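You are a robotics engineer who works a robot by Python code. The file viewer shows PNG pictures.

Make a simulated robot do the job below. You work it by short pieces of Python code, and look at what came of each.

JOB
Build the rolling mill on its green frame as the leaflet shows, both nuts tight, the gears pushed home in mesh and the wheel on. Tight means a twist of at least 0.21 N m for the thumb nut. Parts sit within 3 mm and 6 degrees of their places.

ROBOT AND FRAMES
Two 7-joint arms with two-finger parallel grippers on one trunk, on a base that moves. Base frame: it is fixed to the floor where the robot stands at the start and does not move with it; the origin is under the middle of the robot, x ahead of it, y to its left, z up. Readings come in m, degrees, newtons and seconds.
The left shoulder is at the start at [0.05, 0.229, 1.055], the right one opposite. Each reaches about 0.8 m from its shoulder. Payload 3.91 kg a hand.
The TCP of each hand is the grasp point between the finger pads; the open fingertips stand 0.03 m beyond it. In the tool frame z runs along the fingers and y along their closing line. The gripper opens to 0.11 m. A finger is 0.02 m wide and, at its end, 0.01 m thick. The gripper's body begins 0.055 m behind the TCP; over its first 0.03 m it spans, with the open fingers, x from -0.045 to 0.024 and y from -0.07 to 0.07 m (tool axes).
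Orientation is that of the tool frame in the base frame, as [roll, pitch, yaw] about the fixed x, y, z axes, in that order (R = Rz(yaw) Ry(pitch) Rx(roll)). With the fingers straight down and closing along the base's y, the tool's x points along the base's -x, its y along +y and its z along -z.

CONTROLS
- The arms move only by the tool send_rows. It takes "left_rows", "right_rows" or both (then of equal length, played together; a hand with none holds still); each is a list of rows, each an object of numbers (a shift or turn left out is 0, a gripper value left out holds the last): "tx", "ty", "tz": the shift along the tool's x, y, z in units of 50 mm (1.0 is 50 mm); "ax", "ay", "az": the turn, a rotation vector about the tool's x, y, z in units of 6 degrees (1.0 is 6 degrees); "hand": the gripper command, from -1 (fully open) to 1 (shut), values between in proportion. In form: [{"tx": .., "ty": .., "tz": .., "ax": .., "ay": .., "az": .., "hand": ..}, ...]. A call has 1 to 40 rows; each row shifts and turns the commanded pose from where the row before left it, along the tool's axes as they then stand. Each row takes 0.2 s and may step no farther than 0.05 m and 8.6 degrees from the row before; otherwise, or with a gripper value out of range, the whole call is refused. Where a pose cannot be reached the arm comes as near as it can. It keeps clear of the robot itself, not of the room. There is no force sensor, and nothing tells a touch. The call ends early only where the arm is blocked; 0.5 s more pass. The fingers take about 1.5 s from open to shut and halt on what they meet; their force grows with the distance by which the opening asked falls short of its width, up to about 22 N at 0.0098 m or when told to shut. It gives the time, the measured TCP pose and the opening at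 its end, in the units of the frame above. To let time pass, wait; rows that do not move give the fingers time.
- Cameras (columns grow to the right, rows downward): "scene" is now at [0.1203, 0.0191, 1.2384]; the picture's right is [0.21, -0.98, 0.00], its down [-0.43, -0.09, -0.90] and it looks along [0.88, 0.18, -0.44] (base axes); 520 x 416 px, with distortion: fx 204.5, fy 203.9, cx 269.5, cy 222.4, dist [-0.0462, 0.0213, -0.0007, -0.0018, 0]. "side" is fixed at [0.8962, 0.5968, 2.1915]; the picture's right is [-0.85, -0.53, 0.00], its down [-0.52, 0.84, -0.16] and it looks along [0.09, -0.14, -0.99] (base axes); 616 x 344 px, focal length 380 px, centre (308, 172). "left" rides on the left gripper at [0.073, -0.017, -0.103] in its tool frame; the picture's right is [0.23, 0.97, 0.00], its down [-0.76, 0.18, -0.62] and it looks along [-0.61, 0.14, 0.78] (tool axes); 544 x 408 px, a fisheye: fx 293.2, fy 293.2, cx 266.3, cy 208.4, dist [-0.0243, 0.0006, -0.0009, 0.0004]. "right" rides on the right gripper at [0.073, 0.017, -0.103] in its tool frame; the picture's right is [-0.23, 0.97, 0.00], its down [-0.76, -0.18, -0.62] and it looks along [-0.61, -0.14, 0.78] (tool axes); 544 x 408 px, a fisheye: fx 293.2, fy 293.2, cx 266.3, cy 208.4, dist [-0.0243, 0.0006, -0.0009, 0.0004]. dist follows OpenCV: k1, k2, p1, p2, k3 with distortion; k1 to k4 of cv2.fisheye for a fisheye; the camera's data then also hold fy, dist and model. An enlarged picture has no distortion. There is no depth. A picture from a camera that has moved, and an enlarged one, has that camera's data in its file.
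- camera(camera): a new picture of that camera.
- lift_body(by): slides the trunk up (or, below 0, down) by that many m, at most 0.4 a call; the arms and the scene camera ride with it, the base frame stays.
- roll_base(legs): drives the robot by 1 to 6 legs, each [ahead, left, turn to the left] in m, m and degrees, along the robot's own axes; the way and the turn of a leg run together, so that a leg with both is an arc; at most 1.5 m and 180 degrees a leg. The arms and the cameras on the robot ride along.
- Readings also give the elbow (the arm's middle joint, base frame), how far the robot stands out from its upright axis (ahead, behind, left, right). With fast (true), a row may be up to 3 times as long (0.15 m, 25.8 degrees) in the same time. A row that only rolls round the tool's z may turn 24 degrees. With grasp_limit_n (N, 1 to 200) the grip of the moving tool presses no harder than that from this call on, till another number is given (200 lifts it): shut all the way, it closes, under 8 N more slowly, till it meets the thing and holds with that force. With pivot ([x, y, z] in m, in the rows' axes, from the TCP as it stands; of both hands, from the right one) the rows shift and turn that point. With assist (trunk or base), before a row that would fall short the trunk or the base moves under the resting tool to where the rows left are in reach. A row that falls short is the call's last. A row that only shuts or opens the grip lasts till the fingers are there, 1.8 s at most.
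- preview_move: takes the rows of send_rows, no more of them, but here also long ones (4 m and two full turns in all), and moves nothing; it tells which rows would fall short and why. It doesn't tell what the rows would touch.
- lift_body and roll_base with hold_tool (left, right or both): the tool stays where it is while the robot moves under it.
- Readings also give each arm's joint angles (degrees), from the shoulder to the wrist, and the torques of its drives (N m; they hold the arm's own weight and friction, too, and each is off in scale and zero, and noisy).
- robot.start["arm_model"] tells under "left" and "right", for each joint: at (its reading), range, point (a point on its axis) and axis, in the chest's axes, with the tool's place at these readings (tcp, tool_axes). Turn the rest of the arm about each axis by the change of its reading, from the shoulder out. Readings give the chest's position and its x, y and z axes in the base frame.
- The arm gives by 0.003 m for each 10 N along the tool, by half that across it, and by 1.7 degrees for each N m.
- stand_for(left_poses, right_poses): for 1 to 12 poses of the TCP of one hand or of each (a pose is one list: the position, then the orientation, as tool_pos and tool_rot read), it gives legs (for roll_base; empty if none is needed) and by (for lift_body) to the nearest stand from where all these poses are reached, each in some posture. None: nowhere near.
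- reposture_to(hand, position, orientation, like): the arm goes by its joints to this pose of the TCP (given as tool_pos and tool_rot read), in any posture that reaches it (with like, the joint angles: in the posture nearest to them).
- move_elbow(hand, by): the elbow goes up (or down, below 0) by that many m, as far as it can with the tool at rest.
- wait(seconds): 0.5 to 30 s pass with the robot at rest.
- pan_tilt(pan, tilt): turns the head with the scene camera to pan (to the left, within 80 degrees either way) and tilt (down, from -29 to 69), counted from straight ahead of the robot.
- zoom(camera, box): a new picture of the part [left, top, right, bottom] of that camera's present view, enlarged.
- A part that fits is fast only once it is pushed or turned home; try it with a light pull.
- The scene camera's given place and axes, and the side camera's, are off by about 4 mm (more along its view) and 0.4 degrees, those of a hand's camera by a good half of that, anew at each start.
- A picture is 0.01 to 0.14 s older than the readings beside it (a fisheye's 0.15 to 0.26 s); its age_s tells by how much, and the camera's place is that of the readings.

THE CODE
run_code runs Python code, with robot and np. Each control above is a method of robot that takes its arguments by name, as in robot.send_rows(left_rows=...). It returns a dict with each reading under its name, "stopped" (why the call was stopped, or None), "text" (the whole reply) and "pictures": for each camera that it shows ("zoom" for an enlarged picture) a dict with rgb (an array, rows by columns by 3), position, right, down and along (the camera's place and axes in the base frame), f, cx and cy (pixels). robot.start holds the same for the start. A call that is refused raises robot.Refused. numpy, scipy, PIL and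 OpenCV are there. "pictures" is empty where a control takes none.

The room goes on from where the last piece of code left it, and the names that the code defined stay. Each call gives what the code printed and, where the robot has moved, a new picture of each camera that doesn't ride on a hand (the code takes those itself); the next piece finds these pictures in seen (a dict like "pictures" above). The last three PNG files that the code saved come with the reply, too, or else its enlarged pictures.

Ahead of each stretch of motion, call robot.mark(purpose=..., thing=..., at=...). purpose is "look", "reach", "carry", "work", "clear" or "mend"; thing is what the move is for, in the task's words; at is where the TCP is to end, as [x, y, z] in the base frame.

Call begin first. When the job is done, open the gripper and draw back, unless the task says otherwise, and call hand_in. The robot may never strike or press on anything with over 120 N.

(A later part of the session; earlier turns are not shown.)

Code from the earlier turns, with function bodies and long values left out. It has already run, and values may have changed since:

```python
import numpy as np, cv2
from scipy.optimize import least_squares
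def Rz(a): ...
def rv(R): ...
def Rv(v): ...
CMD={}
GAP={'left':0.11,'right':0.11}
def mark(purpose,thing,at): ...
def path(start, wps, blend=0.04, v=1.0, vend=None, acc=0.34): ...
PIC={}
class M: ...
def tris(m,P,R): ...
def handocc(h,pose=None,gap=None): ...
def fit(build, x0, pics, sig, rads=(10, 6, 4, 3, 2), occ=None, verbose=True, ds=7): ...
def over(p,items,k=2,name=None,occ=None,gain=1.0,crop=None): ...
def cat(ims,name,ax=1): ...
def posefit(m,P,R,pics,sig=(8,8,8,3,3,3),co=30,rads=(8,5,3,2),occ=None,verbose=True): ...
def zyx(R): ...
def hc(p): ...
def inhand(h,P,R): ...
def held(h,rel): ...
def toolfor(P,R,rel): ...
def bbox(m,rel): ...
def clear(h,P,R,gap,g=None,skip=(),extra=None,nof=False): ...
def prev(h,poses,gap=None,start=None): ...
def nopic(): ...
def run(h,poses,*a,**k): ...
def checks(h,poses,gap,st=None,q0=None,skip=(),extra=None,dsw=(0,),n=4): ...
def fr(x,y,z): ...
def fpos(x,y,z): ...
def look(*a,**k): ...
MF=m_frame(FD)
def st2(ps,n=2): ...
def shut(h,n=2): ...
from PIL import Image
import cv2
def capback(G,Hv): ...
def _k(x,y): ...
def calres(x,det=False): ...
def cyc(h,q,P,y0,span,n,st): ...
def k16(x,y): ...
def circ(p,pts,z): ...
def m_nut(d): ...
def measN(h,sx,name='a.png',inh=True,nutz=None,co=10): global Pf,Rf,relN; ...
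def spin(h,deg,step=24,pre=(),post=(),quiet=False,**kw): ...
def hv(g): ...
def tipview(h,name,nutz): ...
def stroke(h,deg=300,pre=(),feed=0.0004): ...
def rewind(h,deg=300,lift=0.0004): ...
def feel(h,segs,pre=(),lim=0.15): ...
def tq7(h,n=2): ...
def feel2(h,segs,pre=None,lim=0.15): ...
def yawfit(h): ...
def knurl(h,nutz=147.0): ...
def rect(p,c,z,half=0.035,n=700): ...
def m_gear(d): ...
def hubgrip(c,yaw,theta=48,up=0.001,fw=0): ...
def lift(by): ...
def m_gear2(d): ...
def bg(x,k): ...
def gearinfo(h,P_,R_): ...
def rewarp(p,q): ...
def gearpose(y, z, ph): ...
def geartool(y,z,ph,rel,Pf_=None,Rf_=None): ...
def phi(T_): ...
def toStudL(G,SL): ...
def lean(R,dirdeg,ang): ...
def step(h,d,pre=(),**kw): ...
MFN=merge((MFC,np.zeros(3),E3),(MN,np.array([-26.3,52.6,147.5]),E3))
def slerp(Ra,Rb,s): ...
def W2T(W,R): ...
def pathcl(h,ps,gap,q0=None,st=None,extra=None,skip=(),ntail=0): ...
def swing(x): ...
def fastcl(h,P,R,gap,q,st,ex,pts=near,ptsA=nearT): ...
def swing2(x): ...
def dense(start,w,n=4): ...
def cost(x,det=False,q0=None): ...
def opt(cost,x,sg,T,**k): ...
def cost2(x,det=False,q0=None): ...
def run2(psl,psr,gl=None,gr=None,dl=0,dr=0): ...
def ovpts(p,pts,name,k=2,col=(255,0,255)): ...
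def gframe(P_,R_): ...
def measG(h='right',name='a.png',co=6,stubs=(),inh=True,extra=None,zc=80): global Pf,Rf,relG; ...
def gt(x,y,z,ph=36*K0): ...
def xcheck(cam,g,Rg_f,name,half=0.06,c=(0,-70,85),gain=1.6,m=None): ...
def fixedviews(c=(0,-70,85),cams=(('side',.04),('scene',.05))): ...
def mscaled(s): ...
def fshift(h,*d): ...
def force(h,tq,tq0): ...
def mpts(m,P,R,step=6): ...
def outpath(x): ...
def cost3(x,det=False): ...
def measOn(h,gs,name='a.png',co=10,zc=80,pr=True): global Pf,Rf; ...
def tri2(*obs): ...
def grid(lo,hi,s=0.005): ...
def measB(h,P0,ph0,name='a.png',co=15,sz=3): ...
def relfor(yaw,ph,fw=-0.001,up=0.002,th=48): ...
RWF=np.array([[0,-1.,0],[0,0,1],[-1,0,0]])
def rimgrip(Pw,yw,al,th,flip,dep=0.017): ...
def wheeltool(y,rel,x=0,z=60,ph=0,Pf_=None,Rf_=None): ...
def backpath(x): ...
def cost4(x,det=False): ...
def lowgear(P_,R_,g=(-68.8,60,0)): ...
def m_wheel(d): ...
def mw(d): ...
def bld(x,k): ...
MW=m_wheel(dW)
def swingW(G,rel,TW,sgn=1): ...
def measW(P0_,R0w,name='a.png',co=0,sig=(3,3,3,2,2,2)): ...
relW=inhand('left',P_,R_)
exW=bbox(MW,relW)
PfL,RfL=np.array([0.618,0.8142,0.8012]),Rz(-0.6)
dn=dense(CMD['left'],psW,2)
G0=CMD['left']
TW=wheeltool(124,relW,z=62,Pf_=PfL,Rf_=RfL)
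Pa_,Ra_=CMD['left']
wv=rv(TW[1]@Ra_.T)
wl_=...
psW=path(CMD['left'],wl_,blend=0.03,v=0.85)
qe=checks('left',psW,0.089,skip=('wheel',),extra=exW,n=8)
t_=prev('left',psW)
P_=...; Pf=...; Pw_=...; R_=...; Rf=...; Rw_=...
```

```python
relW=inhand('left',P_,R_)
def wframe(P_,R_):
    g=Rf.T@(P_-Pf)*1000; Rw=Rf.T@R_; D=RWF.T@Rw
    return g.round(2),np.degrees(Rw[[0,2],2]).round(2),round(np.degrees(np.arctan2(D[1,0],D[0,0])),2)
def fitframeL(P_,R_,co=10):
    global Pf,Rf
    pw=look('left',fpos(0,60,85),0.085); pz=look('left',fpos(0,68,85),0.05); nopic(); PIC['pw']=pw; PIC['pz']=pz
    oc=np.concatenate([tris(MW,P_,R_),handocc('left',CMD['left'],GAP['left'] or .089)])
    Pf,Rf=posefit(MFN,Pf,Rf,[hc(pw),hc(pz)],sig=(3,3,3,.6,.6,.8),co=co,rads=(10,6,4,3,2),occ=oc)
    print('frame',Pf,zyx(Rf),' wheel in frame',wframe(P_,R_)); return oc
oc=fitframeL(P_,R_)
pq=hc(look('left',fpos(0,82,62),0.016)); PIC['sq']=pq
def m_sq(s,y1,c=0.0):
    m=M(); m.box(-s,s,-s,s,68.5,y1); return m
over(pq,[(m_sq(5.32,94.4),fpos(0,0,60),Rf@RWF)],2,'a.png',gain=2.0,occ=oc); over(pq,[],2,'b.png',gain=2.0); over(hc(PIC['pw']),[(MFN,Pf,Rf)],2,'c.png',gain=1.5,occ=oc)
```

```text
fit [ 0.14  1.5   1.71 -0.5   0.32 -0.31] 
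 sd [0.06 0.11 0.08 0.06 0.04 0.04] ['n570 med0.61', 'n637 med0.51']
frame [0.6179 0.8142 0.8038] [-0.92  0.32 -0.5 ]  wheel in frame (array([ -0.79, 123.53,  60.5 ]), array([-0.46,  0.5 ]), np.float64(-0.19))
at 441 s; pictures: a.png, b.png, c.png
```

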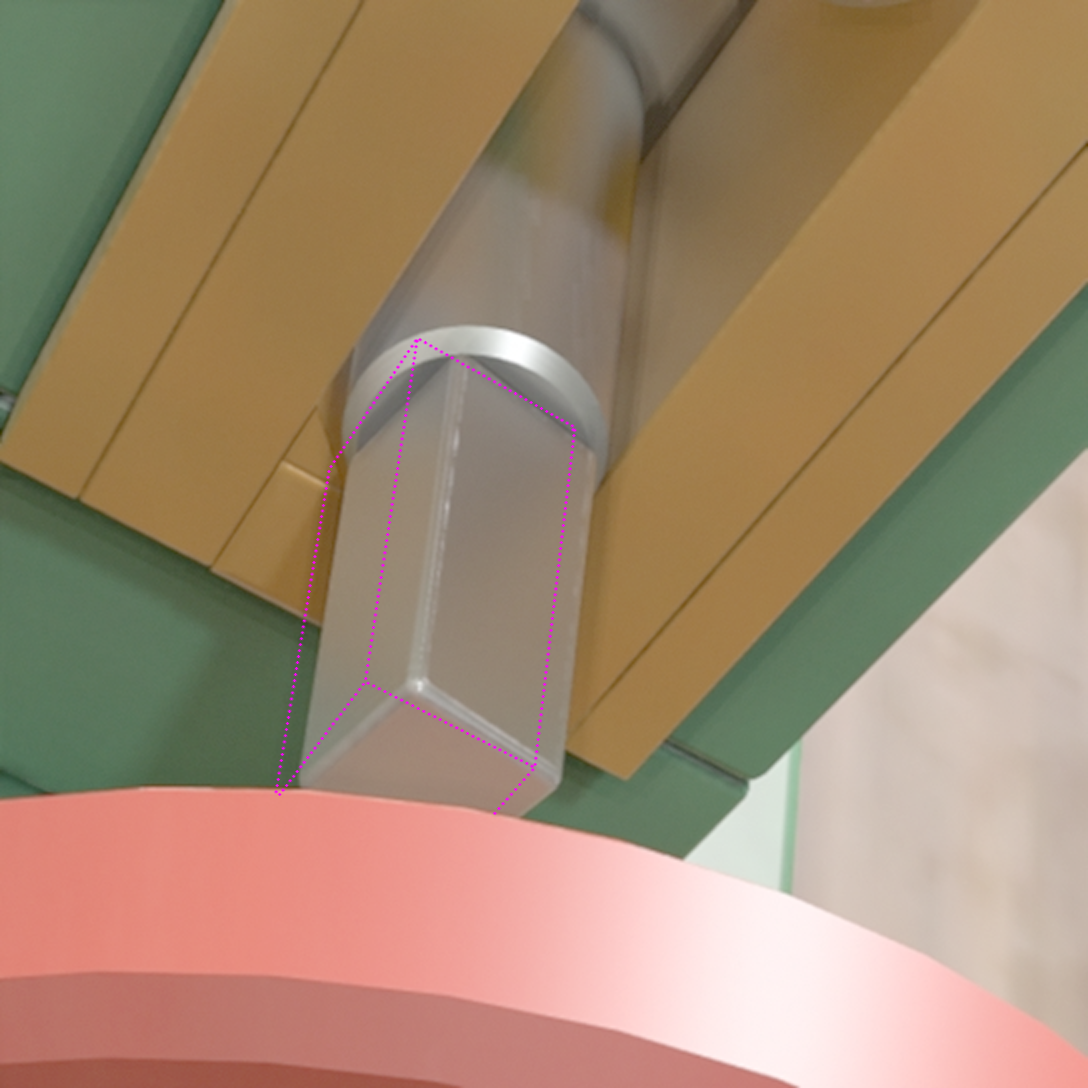

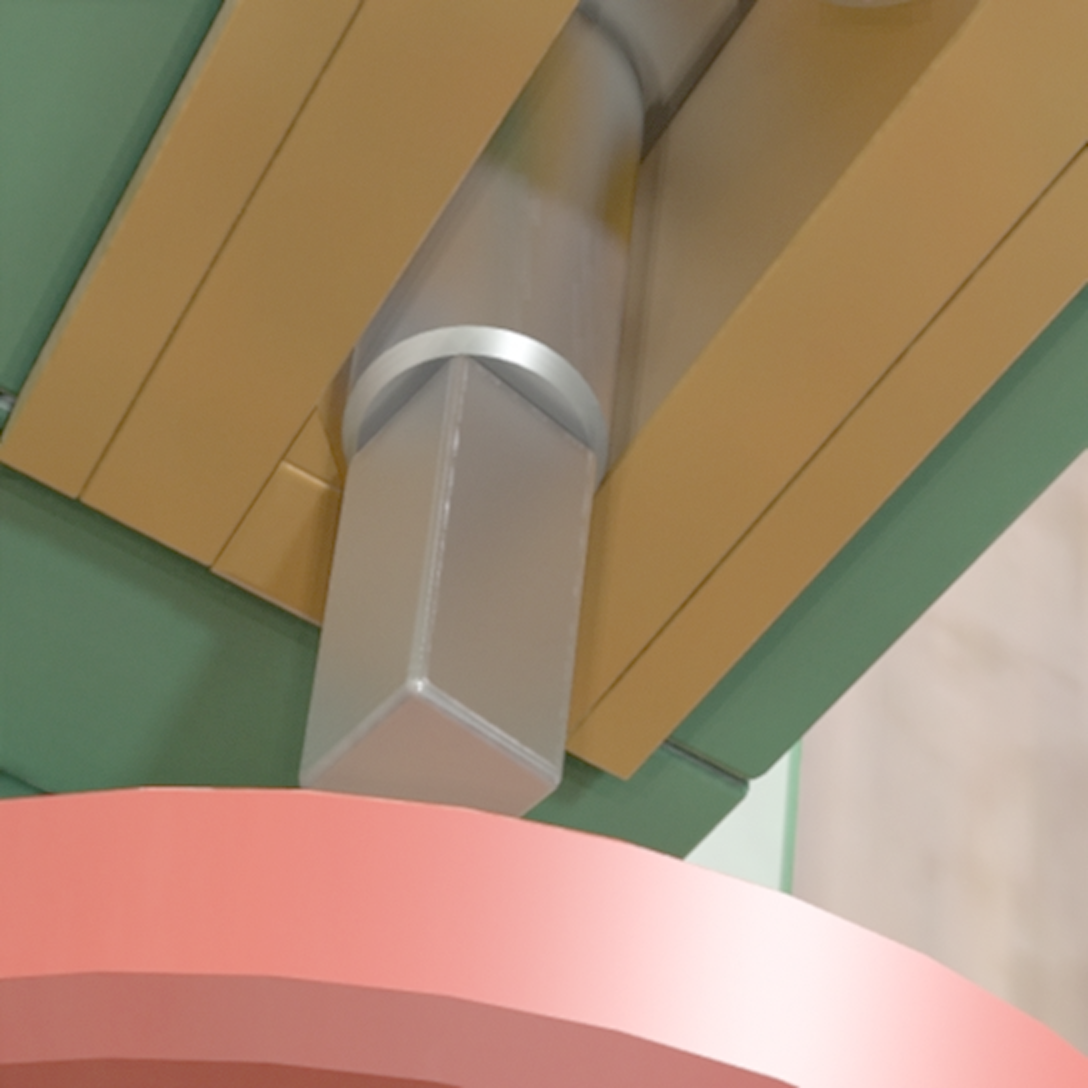

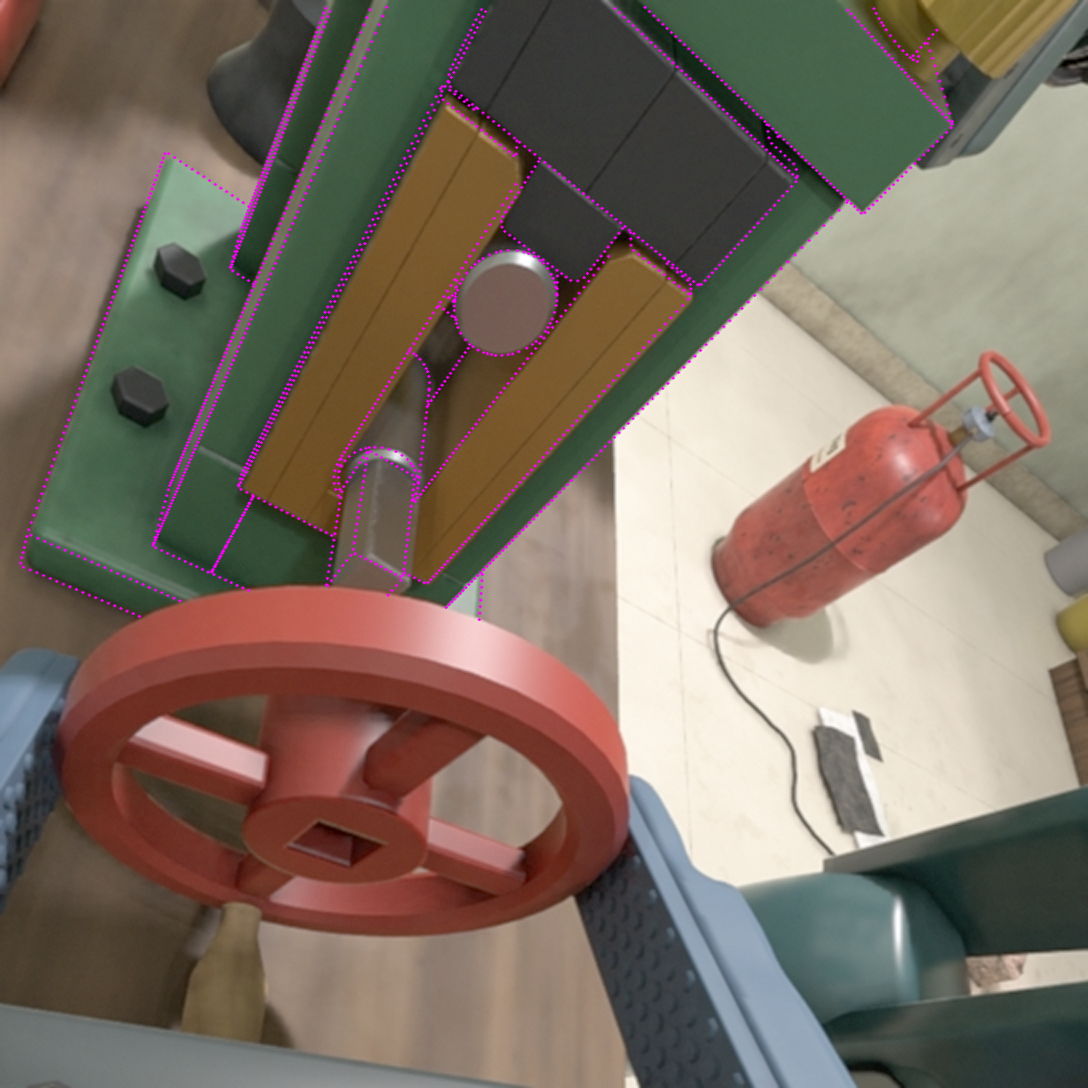

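```python
uvs=np.array([(417,684),(299,779),(561,781),(462,354),(349,456),(596,452)])/2
def prj(p,X): d=X-p['position']; return np.stack([d@p['right'],d@p['down']],-1)/(d@p['along'])[...,None]*p['f']+[p['cx'],p['cy']]
def sqpts(x):
    s=x[4]; L=np.array([(-s,-s,x[1]),(s,-s,x[1]),(-s,s,x[1]),(-s,-s,x[5]),(s,-s,x[5]),(-s,s,x[5])])
    return fpos(x[0],0,60+x[2])+(L*1e-3)@(Rf@RWF@Rz(x[3])).T
res=least_squares(lambda x:np.r_[(prj(pq,sqpts(x))-uvs).ravel(),(x[2]+0.1)/0.2],[0,94.4,0,0,5.3,68.5]); print(res.x,np.abs(res.fun).max())
x0=res.x
xs=fit(lambda x,k:(m_sq(x0[4]+x[4],x0[1]+x[1]),fpos(x0[0]+x[0],0,60+x0[2]+x[2]),Rf@RWF@Rz(x0[3]+x[3])),np.zeros(5),[pq],(1,1,.2,3,.3),(6,4,3),oc); SQ=x0[:5]+xs; print(SQ)
over(pq,[(m_sq(SQ[4],SQ[1]),fpos(SQ[0],0,60+SQ[2]),Rf@RWF@Rz(SQ[3]))],2,'a.png',gain=2.0,occ=oc)
FV=fixedviews(c=(0,90,60),cams=(('side',.04),('scene',.05)))
for q,n_ in zip(FV,('b.png','c.png')): over(q,[(MFN,Pf,Rf),(MW,P_,R_),(m_sq(SQ[4],SQ[1]),fpos(SQ[0],0,60+SQ[2]),Rf@RWF@Rz(SQ[3]))],2,n_,gain=1.3)
```

```text
[ -1.6065  93.268   -0.1    -10.0383   5.1489  68.1234] 2.451792311162194
fit [ 0.08 -0.06  0.14 -3.45  0.03] 
 sd [0.05 0.15 0.1  0.42 0.02] ['n123 med0.26']
[ -1.5267  93.2063   0.0405 -13.4906   5.1827]
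at 441 s; pictures: z.png, b.png, c.png
```

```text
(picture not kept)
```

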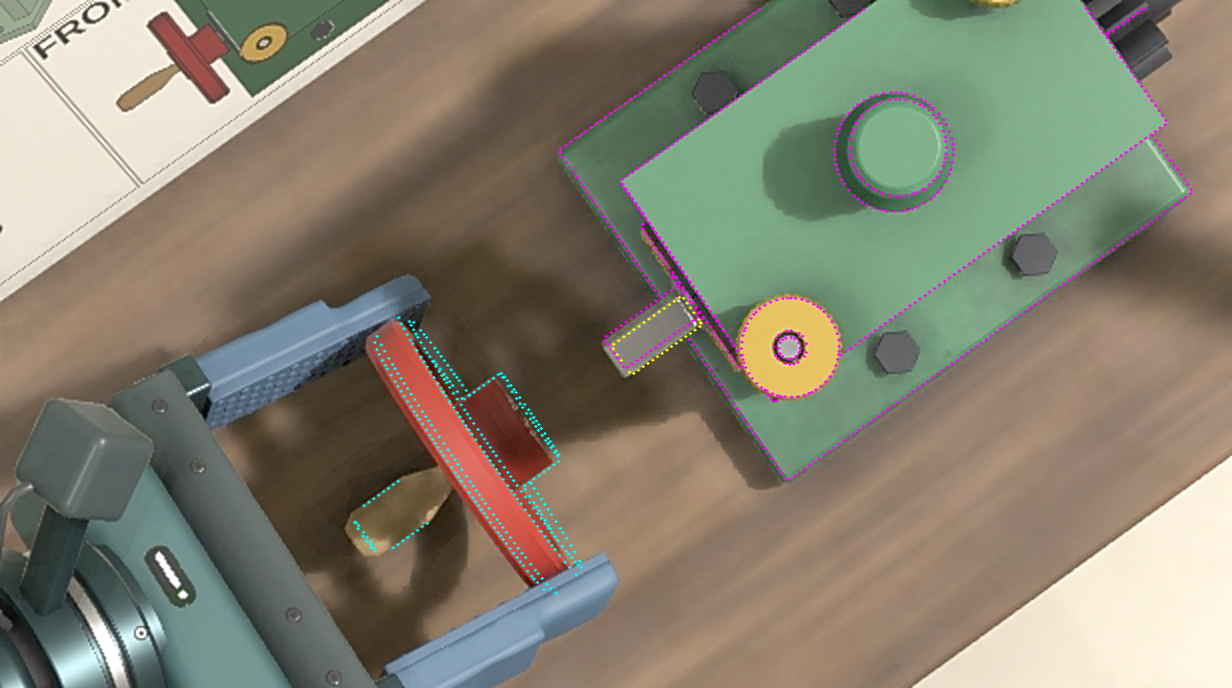

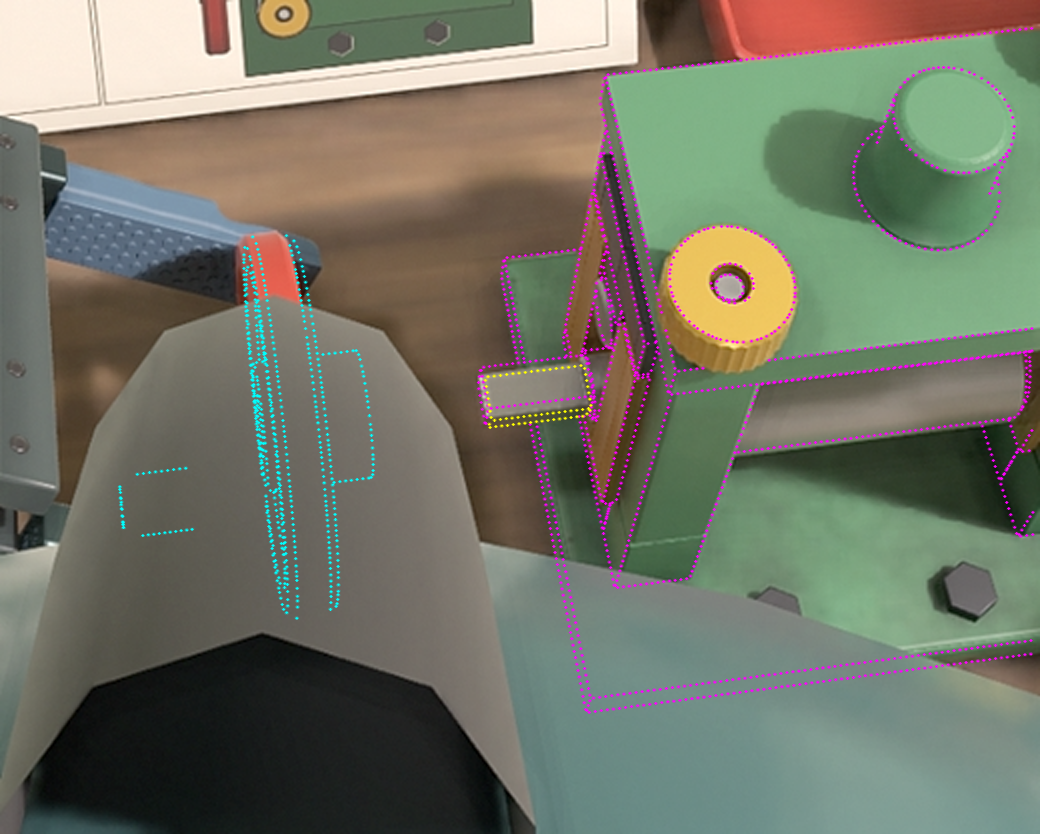

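```python
ims=[]
pc=dict(pq); pc['rgb']=pq['rgb'][150:430,130:330].copy(); pc['cx']=pq['cx']-130; pc['cy']=pq['cy']-150
def drawsq(p,X,k=3,gain=2.2):
    im=cv2.resize(np.clip((p['rgb']/255.)**1.0*gain,0,1).__mul__(255).astype('uint8'),None,fx=k,fy=k,interpolation=cv2.INTER_CUBIC)
    uv=(prj(p,X)+.5)*k-.5
    for a,b in ((0,1),(0,2),(3,4),(3,5),(0,3),(1,4),(2,5)):
        for t in np.linspace(0,1,14): cv2.circle(im,tuple(np.round(uv[a]+(uv[b]-uv[a])*t).astype(int)),1,(255,0,255),-1)
    return im
for ang in (-7,-10,-13.5):
    rr=least_squares(lambda x:np.r_[(prj(pq,sqpts([x[0],x[1],0,ang,x[2],x[3]]))+.5-uvs).ravel()],[0,94.4,5.3,68.5]); print(ang,rr.x,np.sqrt(np.mean(rr.fun**2)))
    ims.append(drawsq(pc,sqpts([rr.x[0],rr.x[1],0,ang,rr.x[2],rr.x[3]])))
cat(ims,'a.png')
```

```text
-7 [-1.6273 93.2658  5.1508 68.1257] 2.3031659061674157
-10 [-1.4929 93.3377  5.1437 68.2139] 1.230075319912979
-13.5 [-1.3346 93.4101  5.1238 68.3027] 2.5182024813749053
at 441 s; pictures: a.png
```

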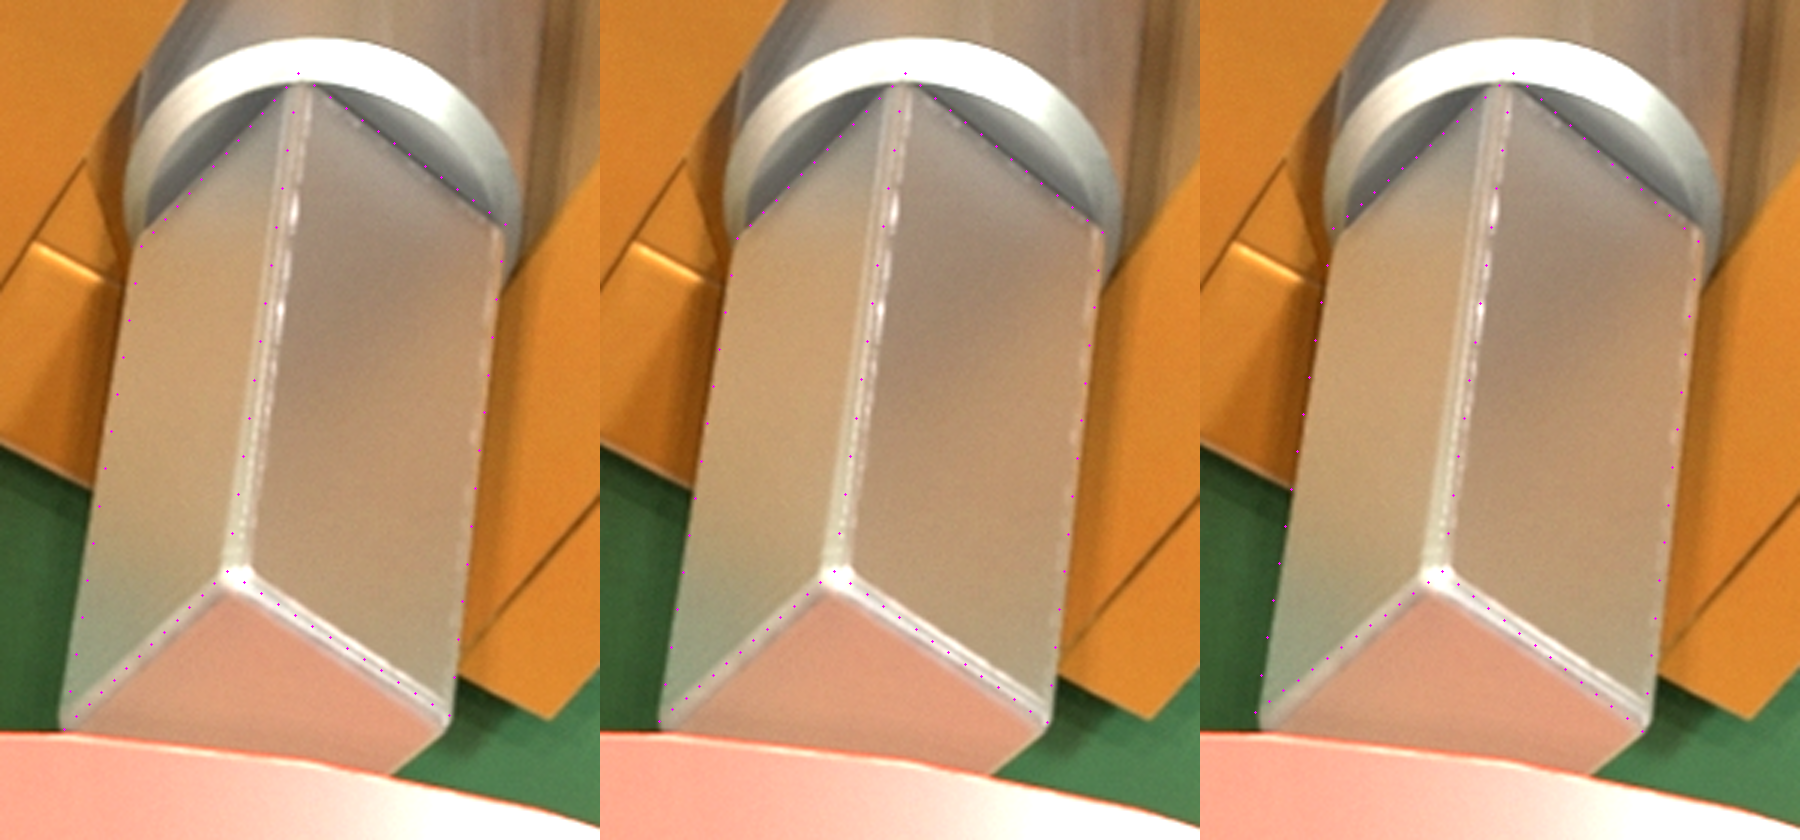

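```python
SQA=-10.0
def m_sq2(s,y1):
    m=M(); m.box(-s,s,-s,s,70,y1); return m
def sidefit(P_,R_,sq=True,c=(0,100,60),name='b.png',cams=(('side',.04),)):
    FV=fixedviews(c=c,cams=cams); out=[]
    Ph,Rh=toolfor(P_,R_,relW); och=np.concatenate([handocc('left',(Ph,Rh),.089),tris(MF,Pf,Rf)]); ims=[]
    for q in FV:
        d=Rf.T@(P_-q['position']); d/=np.linalg.norm(d); e1=np.cross(d,[0,1,0]); e1/=np.linalg.norm(e1)
        bw=lambda x,k:(MW,P_+Rf@(e1*x[0]+np.array([0,x[1],0]))*1e-3,Rv(np.radians(x[2])*(Rf@d))@R_)
        x=fit(bw,np.array([0,1.,0]),[q],(2,2,1),(8,5,3,2,2),och,False); items=[bw(x,0)]
        g=wframe(items[0][1],items[0][2]); print(q['cam'],'n',e1.round(2),'wheel shift',x.round(2),'->',g, 'n.c %.2f'%(e1@(g[0]-[0,0,60])))
        if sq:
            bs=lambda x,k:(m_sq2(5.2+x[2],94.5+x[1]),fpos(*(np.array([0,0,60])+e1*x[0])),Rf@RWF@Rz(SQA))
            y=fit(bs,np.zeros(3),[q],(2,2,.2),(5,3,2,2),np.concatenate([och,tris(*items[0])]),False); print('   square n.c %.2f end %.2f half %.2f'%(y[0],94.5+y[1],5.2+y[2])); items.append(bs(y,0))
        ims.append(np.array(over(q,items,2,gain=1.5)))
    cat(ims,name)
sidefit(P_,R_)
cam=Rf.T@(pq['position']-Pf)*1000; print('cam in frame',cam); d=np.array([-1.49,60])-cam[[0,2]]; d/=np.linalg.norm(d); n=np.array([-d[1],d[0]]); print(n, 'hand view: n.(wheel-square)',n@(wframe(P_,R_)[0][[0,2]]-[-1.49,60]))
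```

```text
side n [ 1.   -0.    0.01] wheel shift [ 0.55  2.66 -0.09] -> (array([ -0.24, 126.19,  60.5 ]), array([-0.55,  0.5 ]), np.float64(-0.19)) n.c -0.24
   square n.c -1.25 end 95.36 half 5.26
cam in frame [ 48.197  207.4214 169.9327]
[ 0.9112 -0.4119] hand view: n.(wheel-square) 0.4319416036553143
at 441 s; pictures: z.png, b.png
```

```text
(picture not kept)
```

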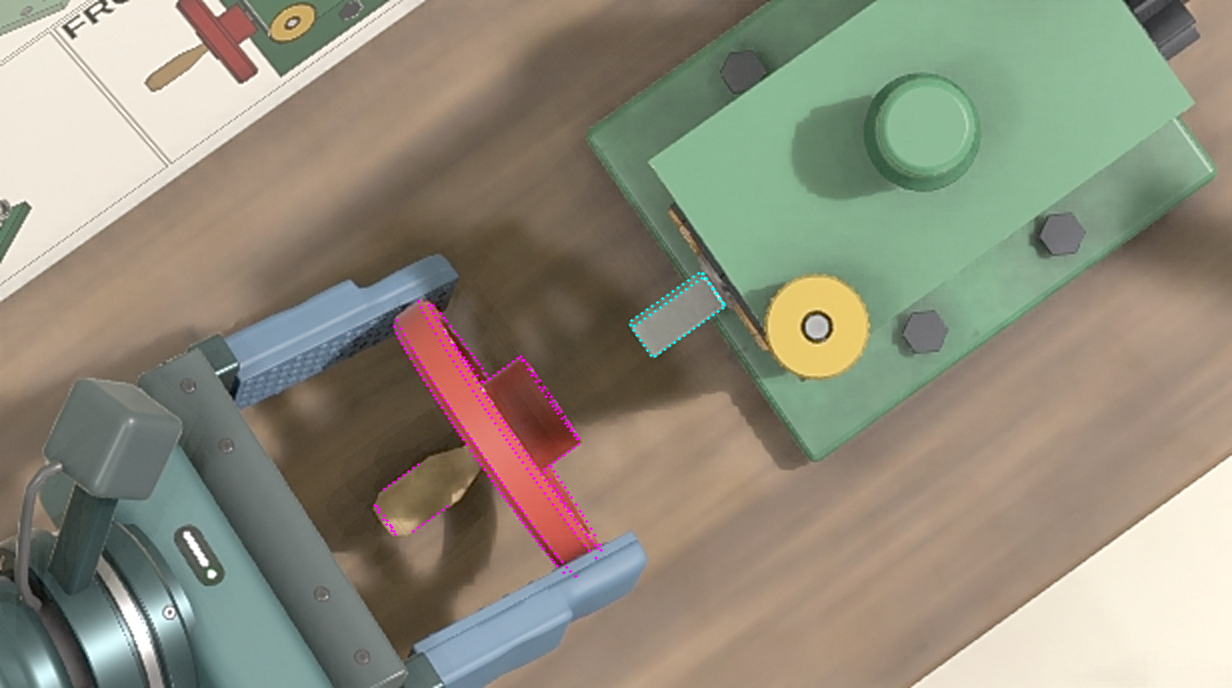

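```python
def wt(x,y,z,ph=SQA,yaw=0.4): 
    return toolfor(fpos(x,y,z),Rf@Rz(yaw)@RWF@Rz(ph),relW)
ps=path(CMD['left'],[wt(-1.8,104,59.6),wt(-1.8,96.8,59.4)],blend=0.005,v=0.45)
qe=checks('left',ps+[wt(-1.8,68,59.4)],.089,skip=('wheel','rollsin','part/frame','part/bushes'),extra=exW,n=6)
r=run('left',st2(ps))
Pw_,Rw_=held('left',relW); P_,R_=measW(Pw_,Rw_,name=None); relW=inhand('left',P_,R_); oc=fitframeL(P_,R_,co=6)
over(hc(PIC['pw']),[(MFN,Pf,Rf),(MW,P_,R_)],2,'a.png',gain=1.5)
sidefit(P_,R_,c=(0,90,60),cams=(('side',.04),('scene',.05)))
```

```text
rows 6 sw [87 86 86 86 86 85 85] margin 31 err 0.0000 qend [  50   32 -101   95  127  -10  106]
   dsw 0 part@5/blockL 4, part@4/table 8, f-@5/frame 11, f-@5/bushes 19, part@5/cap 21, part@5/nutB 41
t 442.3 stand [ 0.2807  1.0026  1.2807 -7.5   ]
left P [0.6229 0.9465 0.8699] yaw,tilt,roll [102.5 -61.1  14.4] gap 0.0894 q [ 47.2  37.5 -97.4  96.6 127.  -13.1 102.7] sw 85 | meas-cmd mm [ 3.3  1.2 -1.2] deg [-0.04 -0.11  0.41]
   torq [10.32, 0.68, 6.08, 4.14, 0.33, 0.12, -0.12]
fit [-0.04  0.02  0.01 -0.01 -0.02 -0.02] 
 sd [0.09 0.1  0.18 0.1  0.28 0.1 ] ['n487 med0.32']
wheel [0.6179 0.9115 0.8623] [ -3.48  80.28 -92.99]  rim centre in hand [-0.73  0.33 17.67] axis in hand [-0.48  -0.    -0.877]
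fit [-0.43 -1.69 -1.16  0.03  0.31  0.19] 
 sd [0.09 0.13 0.1  0.06 0.05 0.07] ['n415 med0.61', 'n511 med0.66']
frame [0.6162 0.8127 0.8029] [-0.73  0.62 -0.47]  wheel in frame (array([-0.15, 98.29, 60.3 ]), array([-0.19, -0.03]), np.float64(-10.33))
side n [ 1.   -0.    0.01] wheel shift [-0.91 -0.25 -0.4 ] -> (array([-1.06, 98.04, 60.29]), array([-0.59, -0.04]), np.float64(-10.33)) n.c -1.06
   square n.c -1.24 end 93.96 half 5.28
scene n [ 0.92 -0.    0.39] wheel shift [-1.05 -0.36 -0.69] -> (array([-1.12, 97.93, 59.89]), array([-0.83, -0.3 ]), np.float64(-10.25)) n.c -1.08
   square n.c -0.86 end 94.37 half 5.30
at 442 s; pictures: scene, side, a.png, z.png
```

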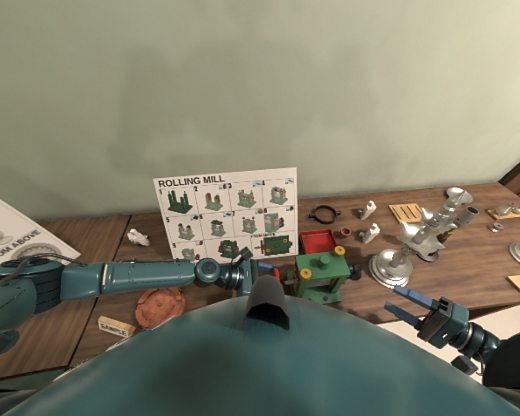

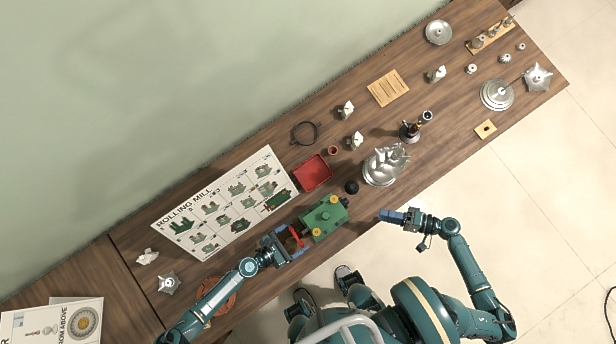

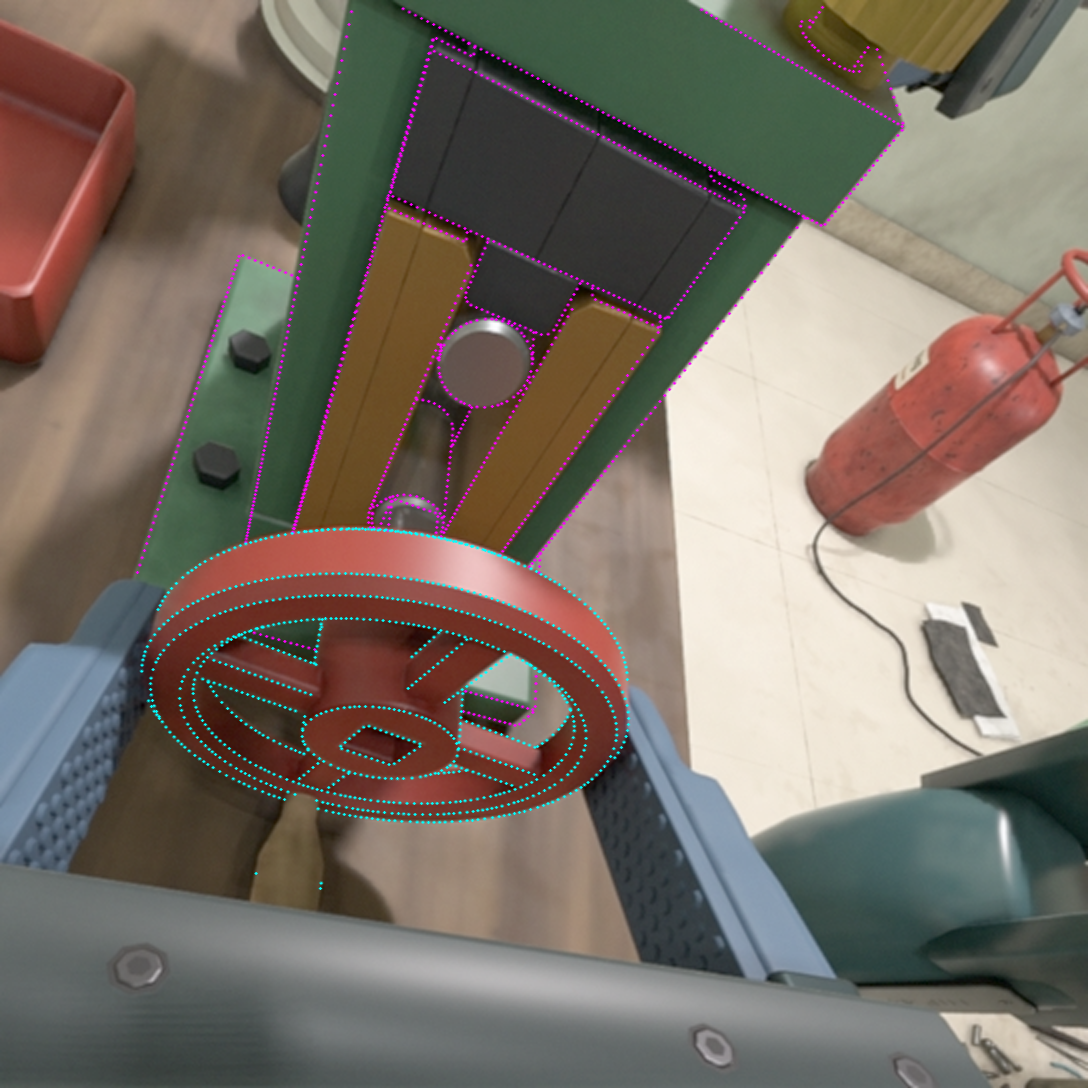

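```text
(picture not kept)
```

```python
Image.open('b.png').save('c.png')
pr=hc(look('right',fr(-10,90,60),0.05)); prw=hc(look('right',fr(0,0,80),0.11))
P1,R1=posefit(MFN,np.array([0.6235,0.8138,0.8006]),Rz(-0.5),[prw,pr],sig=(3,3,3,.6,.6,.6),co=8,rads=(10,6,4,3,2))
q=dict(pr); A=Rf@R1.T; q['position']=Pf+A@(pr['position']-P1)
for k_ in ('right','down','along'): q[k_]=A@pr[k_]
MSQ=m_sq2(5.25,94)
over(q,[(MFN,Pf,Rf),(MW,P_,R_),(MSQ,fpos(-1.2,0,60),Rf@RWF@Rz(SQA))],2,'a.png',gain=1.5)
print(Rf.T@(q['position']-Pf)*1000)
pq2=hc(look('left',fpos(0,70,62),0.016))
MNK=M(); MNK.cyl((0,0),8.03,60,67.0,ends=(0,1)); MNK.ring((0,0),7.0,68.0)
over(pq2,[(MNK,fpos(-1.2,0,60),Rf@RWF),(m_sq(5.15,94),fpos(-1.2,0,60),Rf@RWF@Rz(SQA))],2,'b.png',gain=2,occ=oc)
```

```text
fit [-0.73 -1.18  0.55 -0.24 -0.18 -0.18] 
 sd [0.1  0.1  0.06 0.04 0.06 0.05] ['n847 med0.53', 'n479 med0.59']
[-232.2905 -185.2216  179.6495]
at 442 s; pictures: a.png, b.png
```

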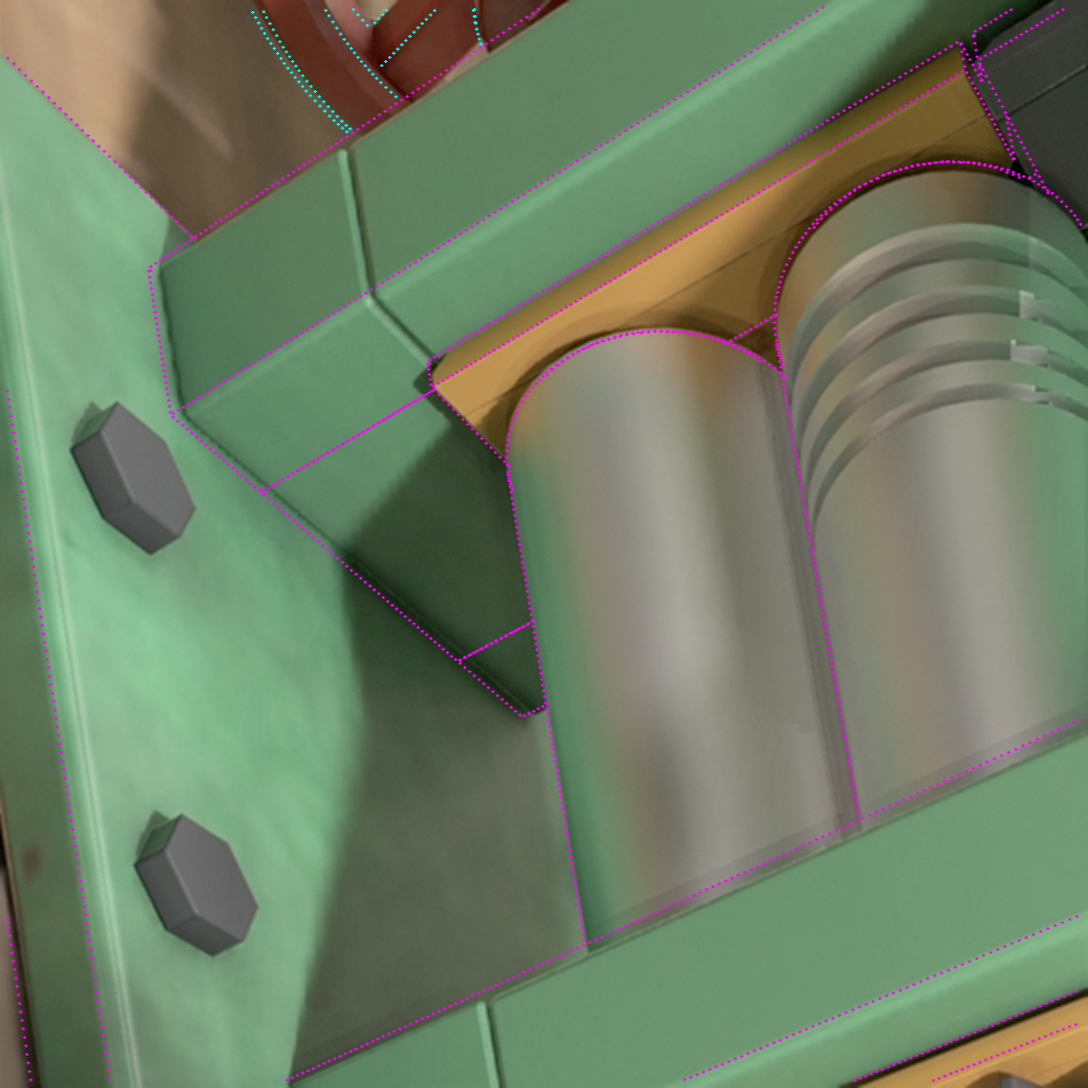

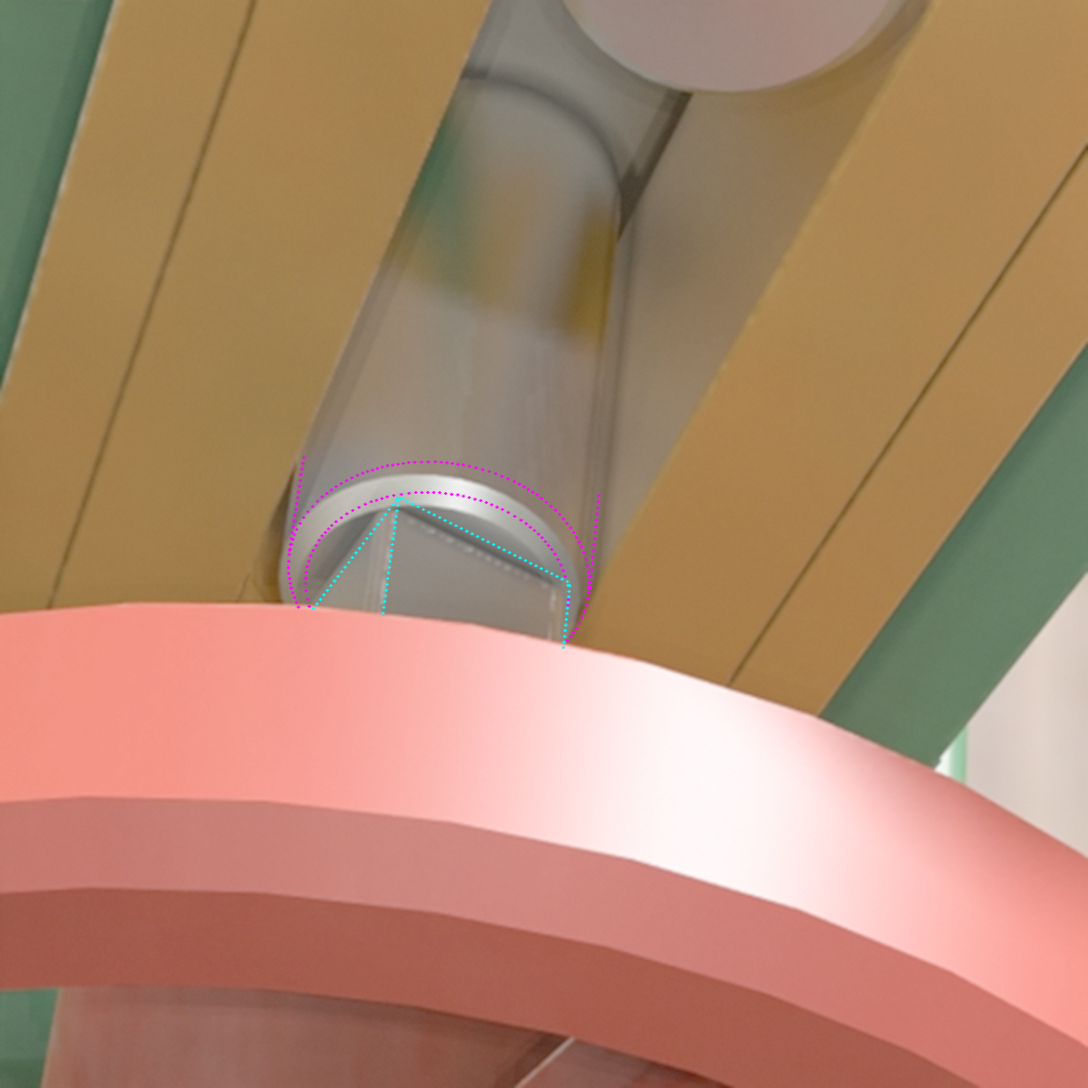

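```python
d=Rf.T@(P_-q['position']); d/=np.linalg.norm(d); print(d)
ocr=np.concatenate([tris(MFN,Pf,Rf)])
Pw_=P_+Rf@np.array([-0.9,-0.3,0])*1e-3
x=fit(lambda x,k:(MW,Pw_+Rf@np.array([0,x[1],x[0]])*1e-3,R_),np.zeros(2),[q],(2,.4),(6,4,3,2),ocr); print('wheel z',60.3+x[0])
MRB=M(); MRB.cyl((0,0),20.05,-30,36.6,ax=1,ends=(0,1))
x=fit(lambda x,k:(MRB,fpos(-0.7,x[1],60+x[0]),Rf),np.zeros(2),[q],(2,1),(6,4,3,2),tris(MF,Pf,Rf)); print('roll z',60+x[0])
```

```text
[ 0.6024  0.7357 -0.3097]
fit [0.91 0.15] 
 sd [0.18 0.29] ['n31 med0.42']
wheel z 61.20991906637816
fit [ 0.51 -0.32] 
 sd [0.08 0.11] ['n67 med0.28']
roll z 60.51167217363366
at 442 s; pictures: none, as the robot has not moved
```

```python
mark('work','wheel',fshift('left',0,-30,0)[0]); TQ2=r['left_joint torques'] if 'left_joint torques' in r else None; print(TQ2)
ps=[fshift('left',-0.1,-d,0) for d in (1.5,3,4.5,6,7.5,9)]
r=run('left',st2(ps))
def measWF(name='a.png',co=6):
    global relW
    Pw_,Rw_=held('left',relW); P_,R_=measW(Pw_,Rw_,name=None,sig=(3,3,3,3,3,3)); print('slip',(Rf.T@(P_-Pw_)*1000).round(2),np.degrees(Rf.T@rv(R_@Rw_.T)).round(2)); relW=inhand('left',P_,R_); oc=fitframeL(P_,R_,co=co)
    over(hc(PIC['pw']),[(MFN,Pf,Rf),(MW,P_,R_)],2,name,gain=1.5); return P_,R_
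P_,R_=measWF(); print(force('left',r['left_joint torques'],TQ2))
```

```text
[10.32, 0.68, 6.08, 4.14, 0.33, 0.12, -0.12]
t 444.2 stand [ 0.2809  1.0026  1.2807 -7.5   ]
left P [0.6238 0.937  0.8698] yaw,tilt,roll [102.6 -61.   14.2] gap 0.0894 q [ 48.5  35.9 -99.   96.2 126.5 -11.8 104.4] sw 86 | meas-cmd mm [ 4.4  0.8 -1.3] deg [ 0.08 -0.19  0.69]
   torq [10.8, -0.39, 6.38, 5.31, 0.4, -0.07, -0.05]
fit [-0.02 -0.   -0.43  1.11 -0.06 -0.06] 
 sd [0.09 0.1  0.18 0.1  0.27 0.1 ] ['n482 med0.30']
wheel [0.6177 0.9025 0.862 ] [  2.93  80.23 -86.42]  rim centre in hand [-0.79  0.32 17.7 ] axis in hand [-0.463  0.001 -0.886]
slip [-0.01 -0.   -0.43] [ 1.11 -0.05 -0.05]
fit [ 0.16 -0.29 -0.06 -0.07 -0.28 -0.2 ] 
 sd [0.09 0.14 0.11 0.07 0.05 0.07] ['n371 med0.50', 'n464 med0.64']
frame [0.6164 0.812  0.803 ] [-0.93  0.34 -0.54]  wheel in frame (array([-0.55, 89.91, 59.88]), array([-0.33,  1.14]), np.float64(-10.09))
(array([-1.0731, -0.8264,  2.2917]), array([ 0.19, -0.04, -0.17, -0.01, -0.03, -0.05,  0.07]))
at 444 s; pictures: scene, side, z.png, a.png
```

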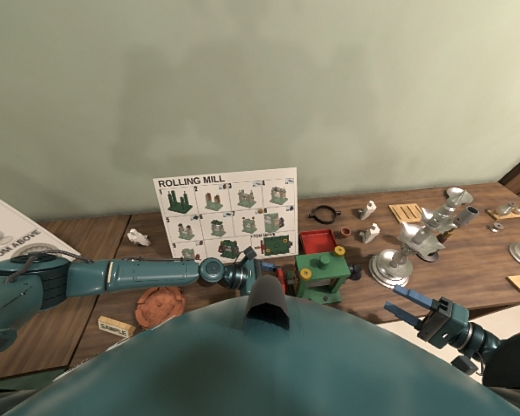

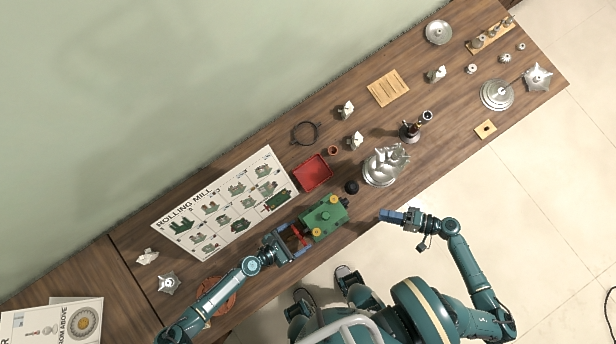

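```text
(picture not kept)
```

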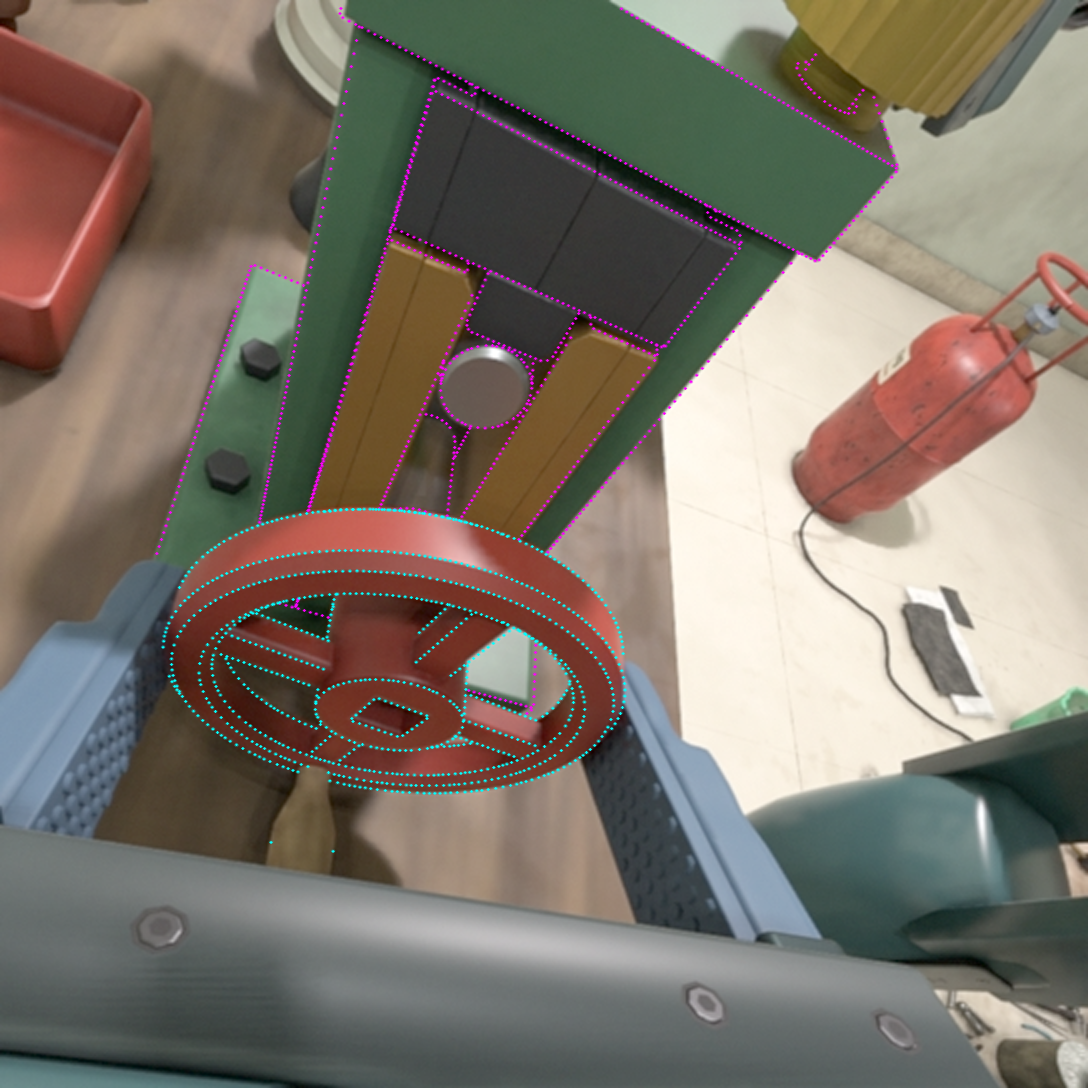

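```python
ps=[fshift('left',0,-d,-min(0.5,d*.2)) for d in (2,4.5,7.5,11,14.5,18,20.5)]
r=run('left',st2(ps)); P_,R_=measWF(); print(force('left',r['left_joint torques'],TQ2))
```

```text
t 446.1 stand [ 0.2809  1.0028  1.2807 -7.5   ]
left P [0.6219 0.917  0.8696] yaw,tilt,roll [102.6 -61.   14.3] gap 0.0894 q [  50.1   32.4 -100.9   94.5  126.1  -10.   106.7] sw 85 | meas-cmd mm [ 2.7  1.2 -1.2] deg [ 0.07 -0.14  0.6 ]
   torq [11.49, -0.92, 6.8, 4.59, 0.23, 0.27, -0.05]
fit [ 0.02  0.07 -0.12  0.38 -0.11 -0.04] 
 sd [0.08 0.1  0.18 0.1  0.24 0.11] ['n482 med0.28']
wheel [0.6174 0.8821 0.8616] [  5.03  80.09 -84.25]  rim centre in hand [-0.81  0.29 17.64] axis in hand [-0.457  0.001 -0.89 ]
slip [ 0.02  0.07 -0.11] [ 0.38 -0.1  -0.04]
fit [ 0.85  0.96  0.1   0.18 -0.35  0.46] 
 sd [0.11 0.16 0.12 0.08 0.04 0.07] ['n307 med0.54', 'n457 med0.57']
frame [0.6183 0.8127 0.8029] [-0.47 -0.   -0.35]  wheel in frame (array([-1.48, 69.05, 59.08]), array([0.17, 1.34]), np.float64(-9.86))
(array([ 0.9827, -3.6109,  0.58  ]), array([ 0.4 , -0.1 , -0.36, -0.03, -0.16, -0.14,  0.07]))
at 446 s; pictures: scene, side, z.png, a.png
```

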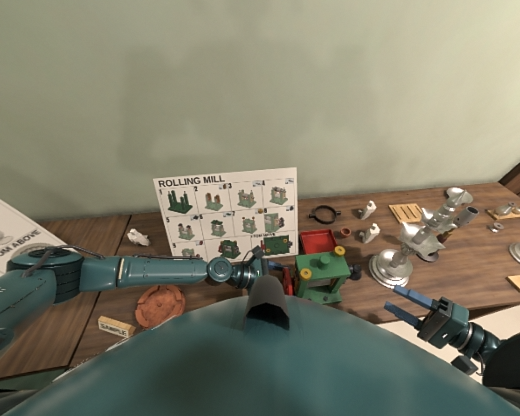

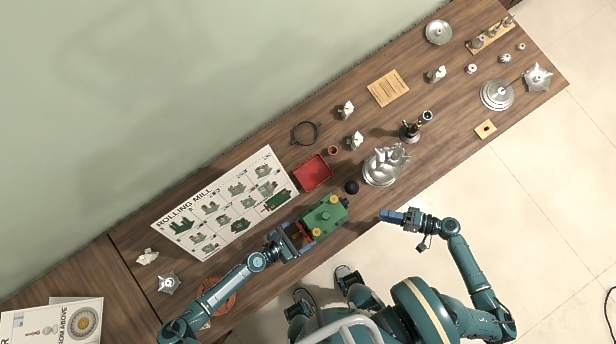

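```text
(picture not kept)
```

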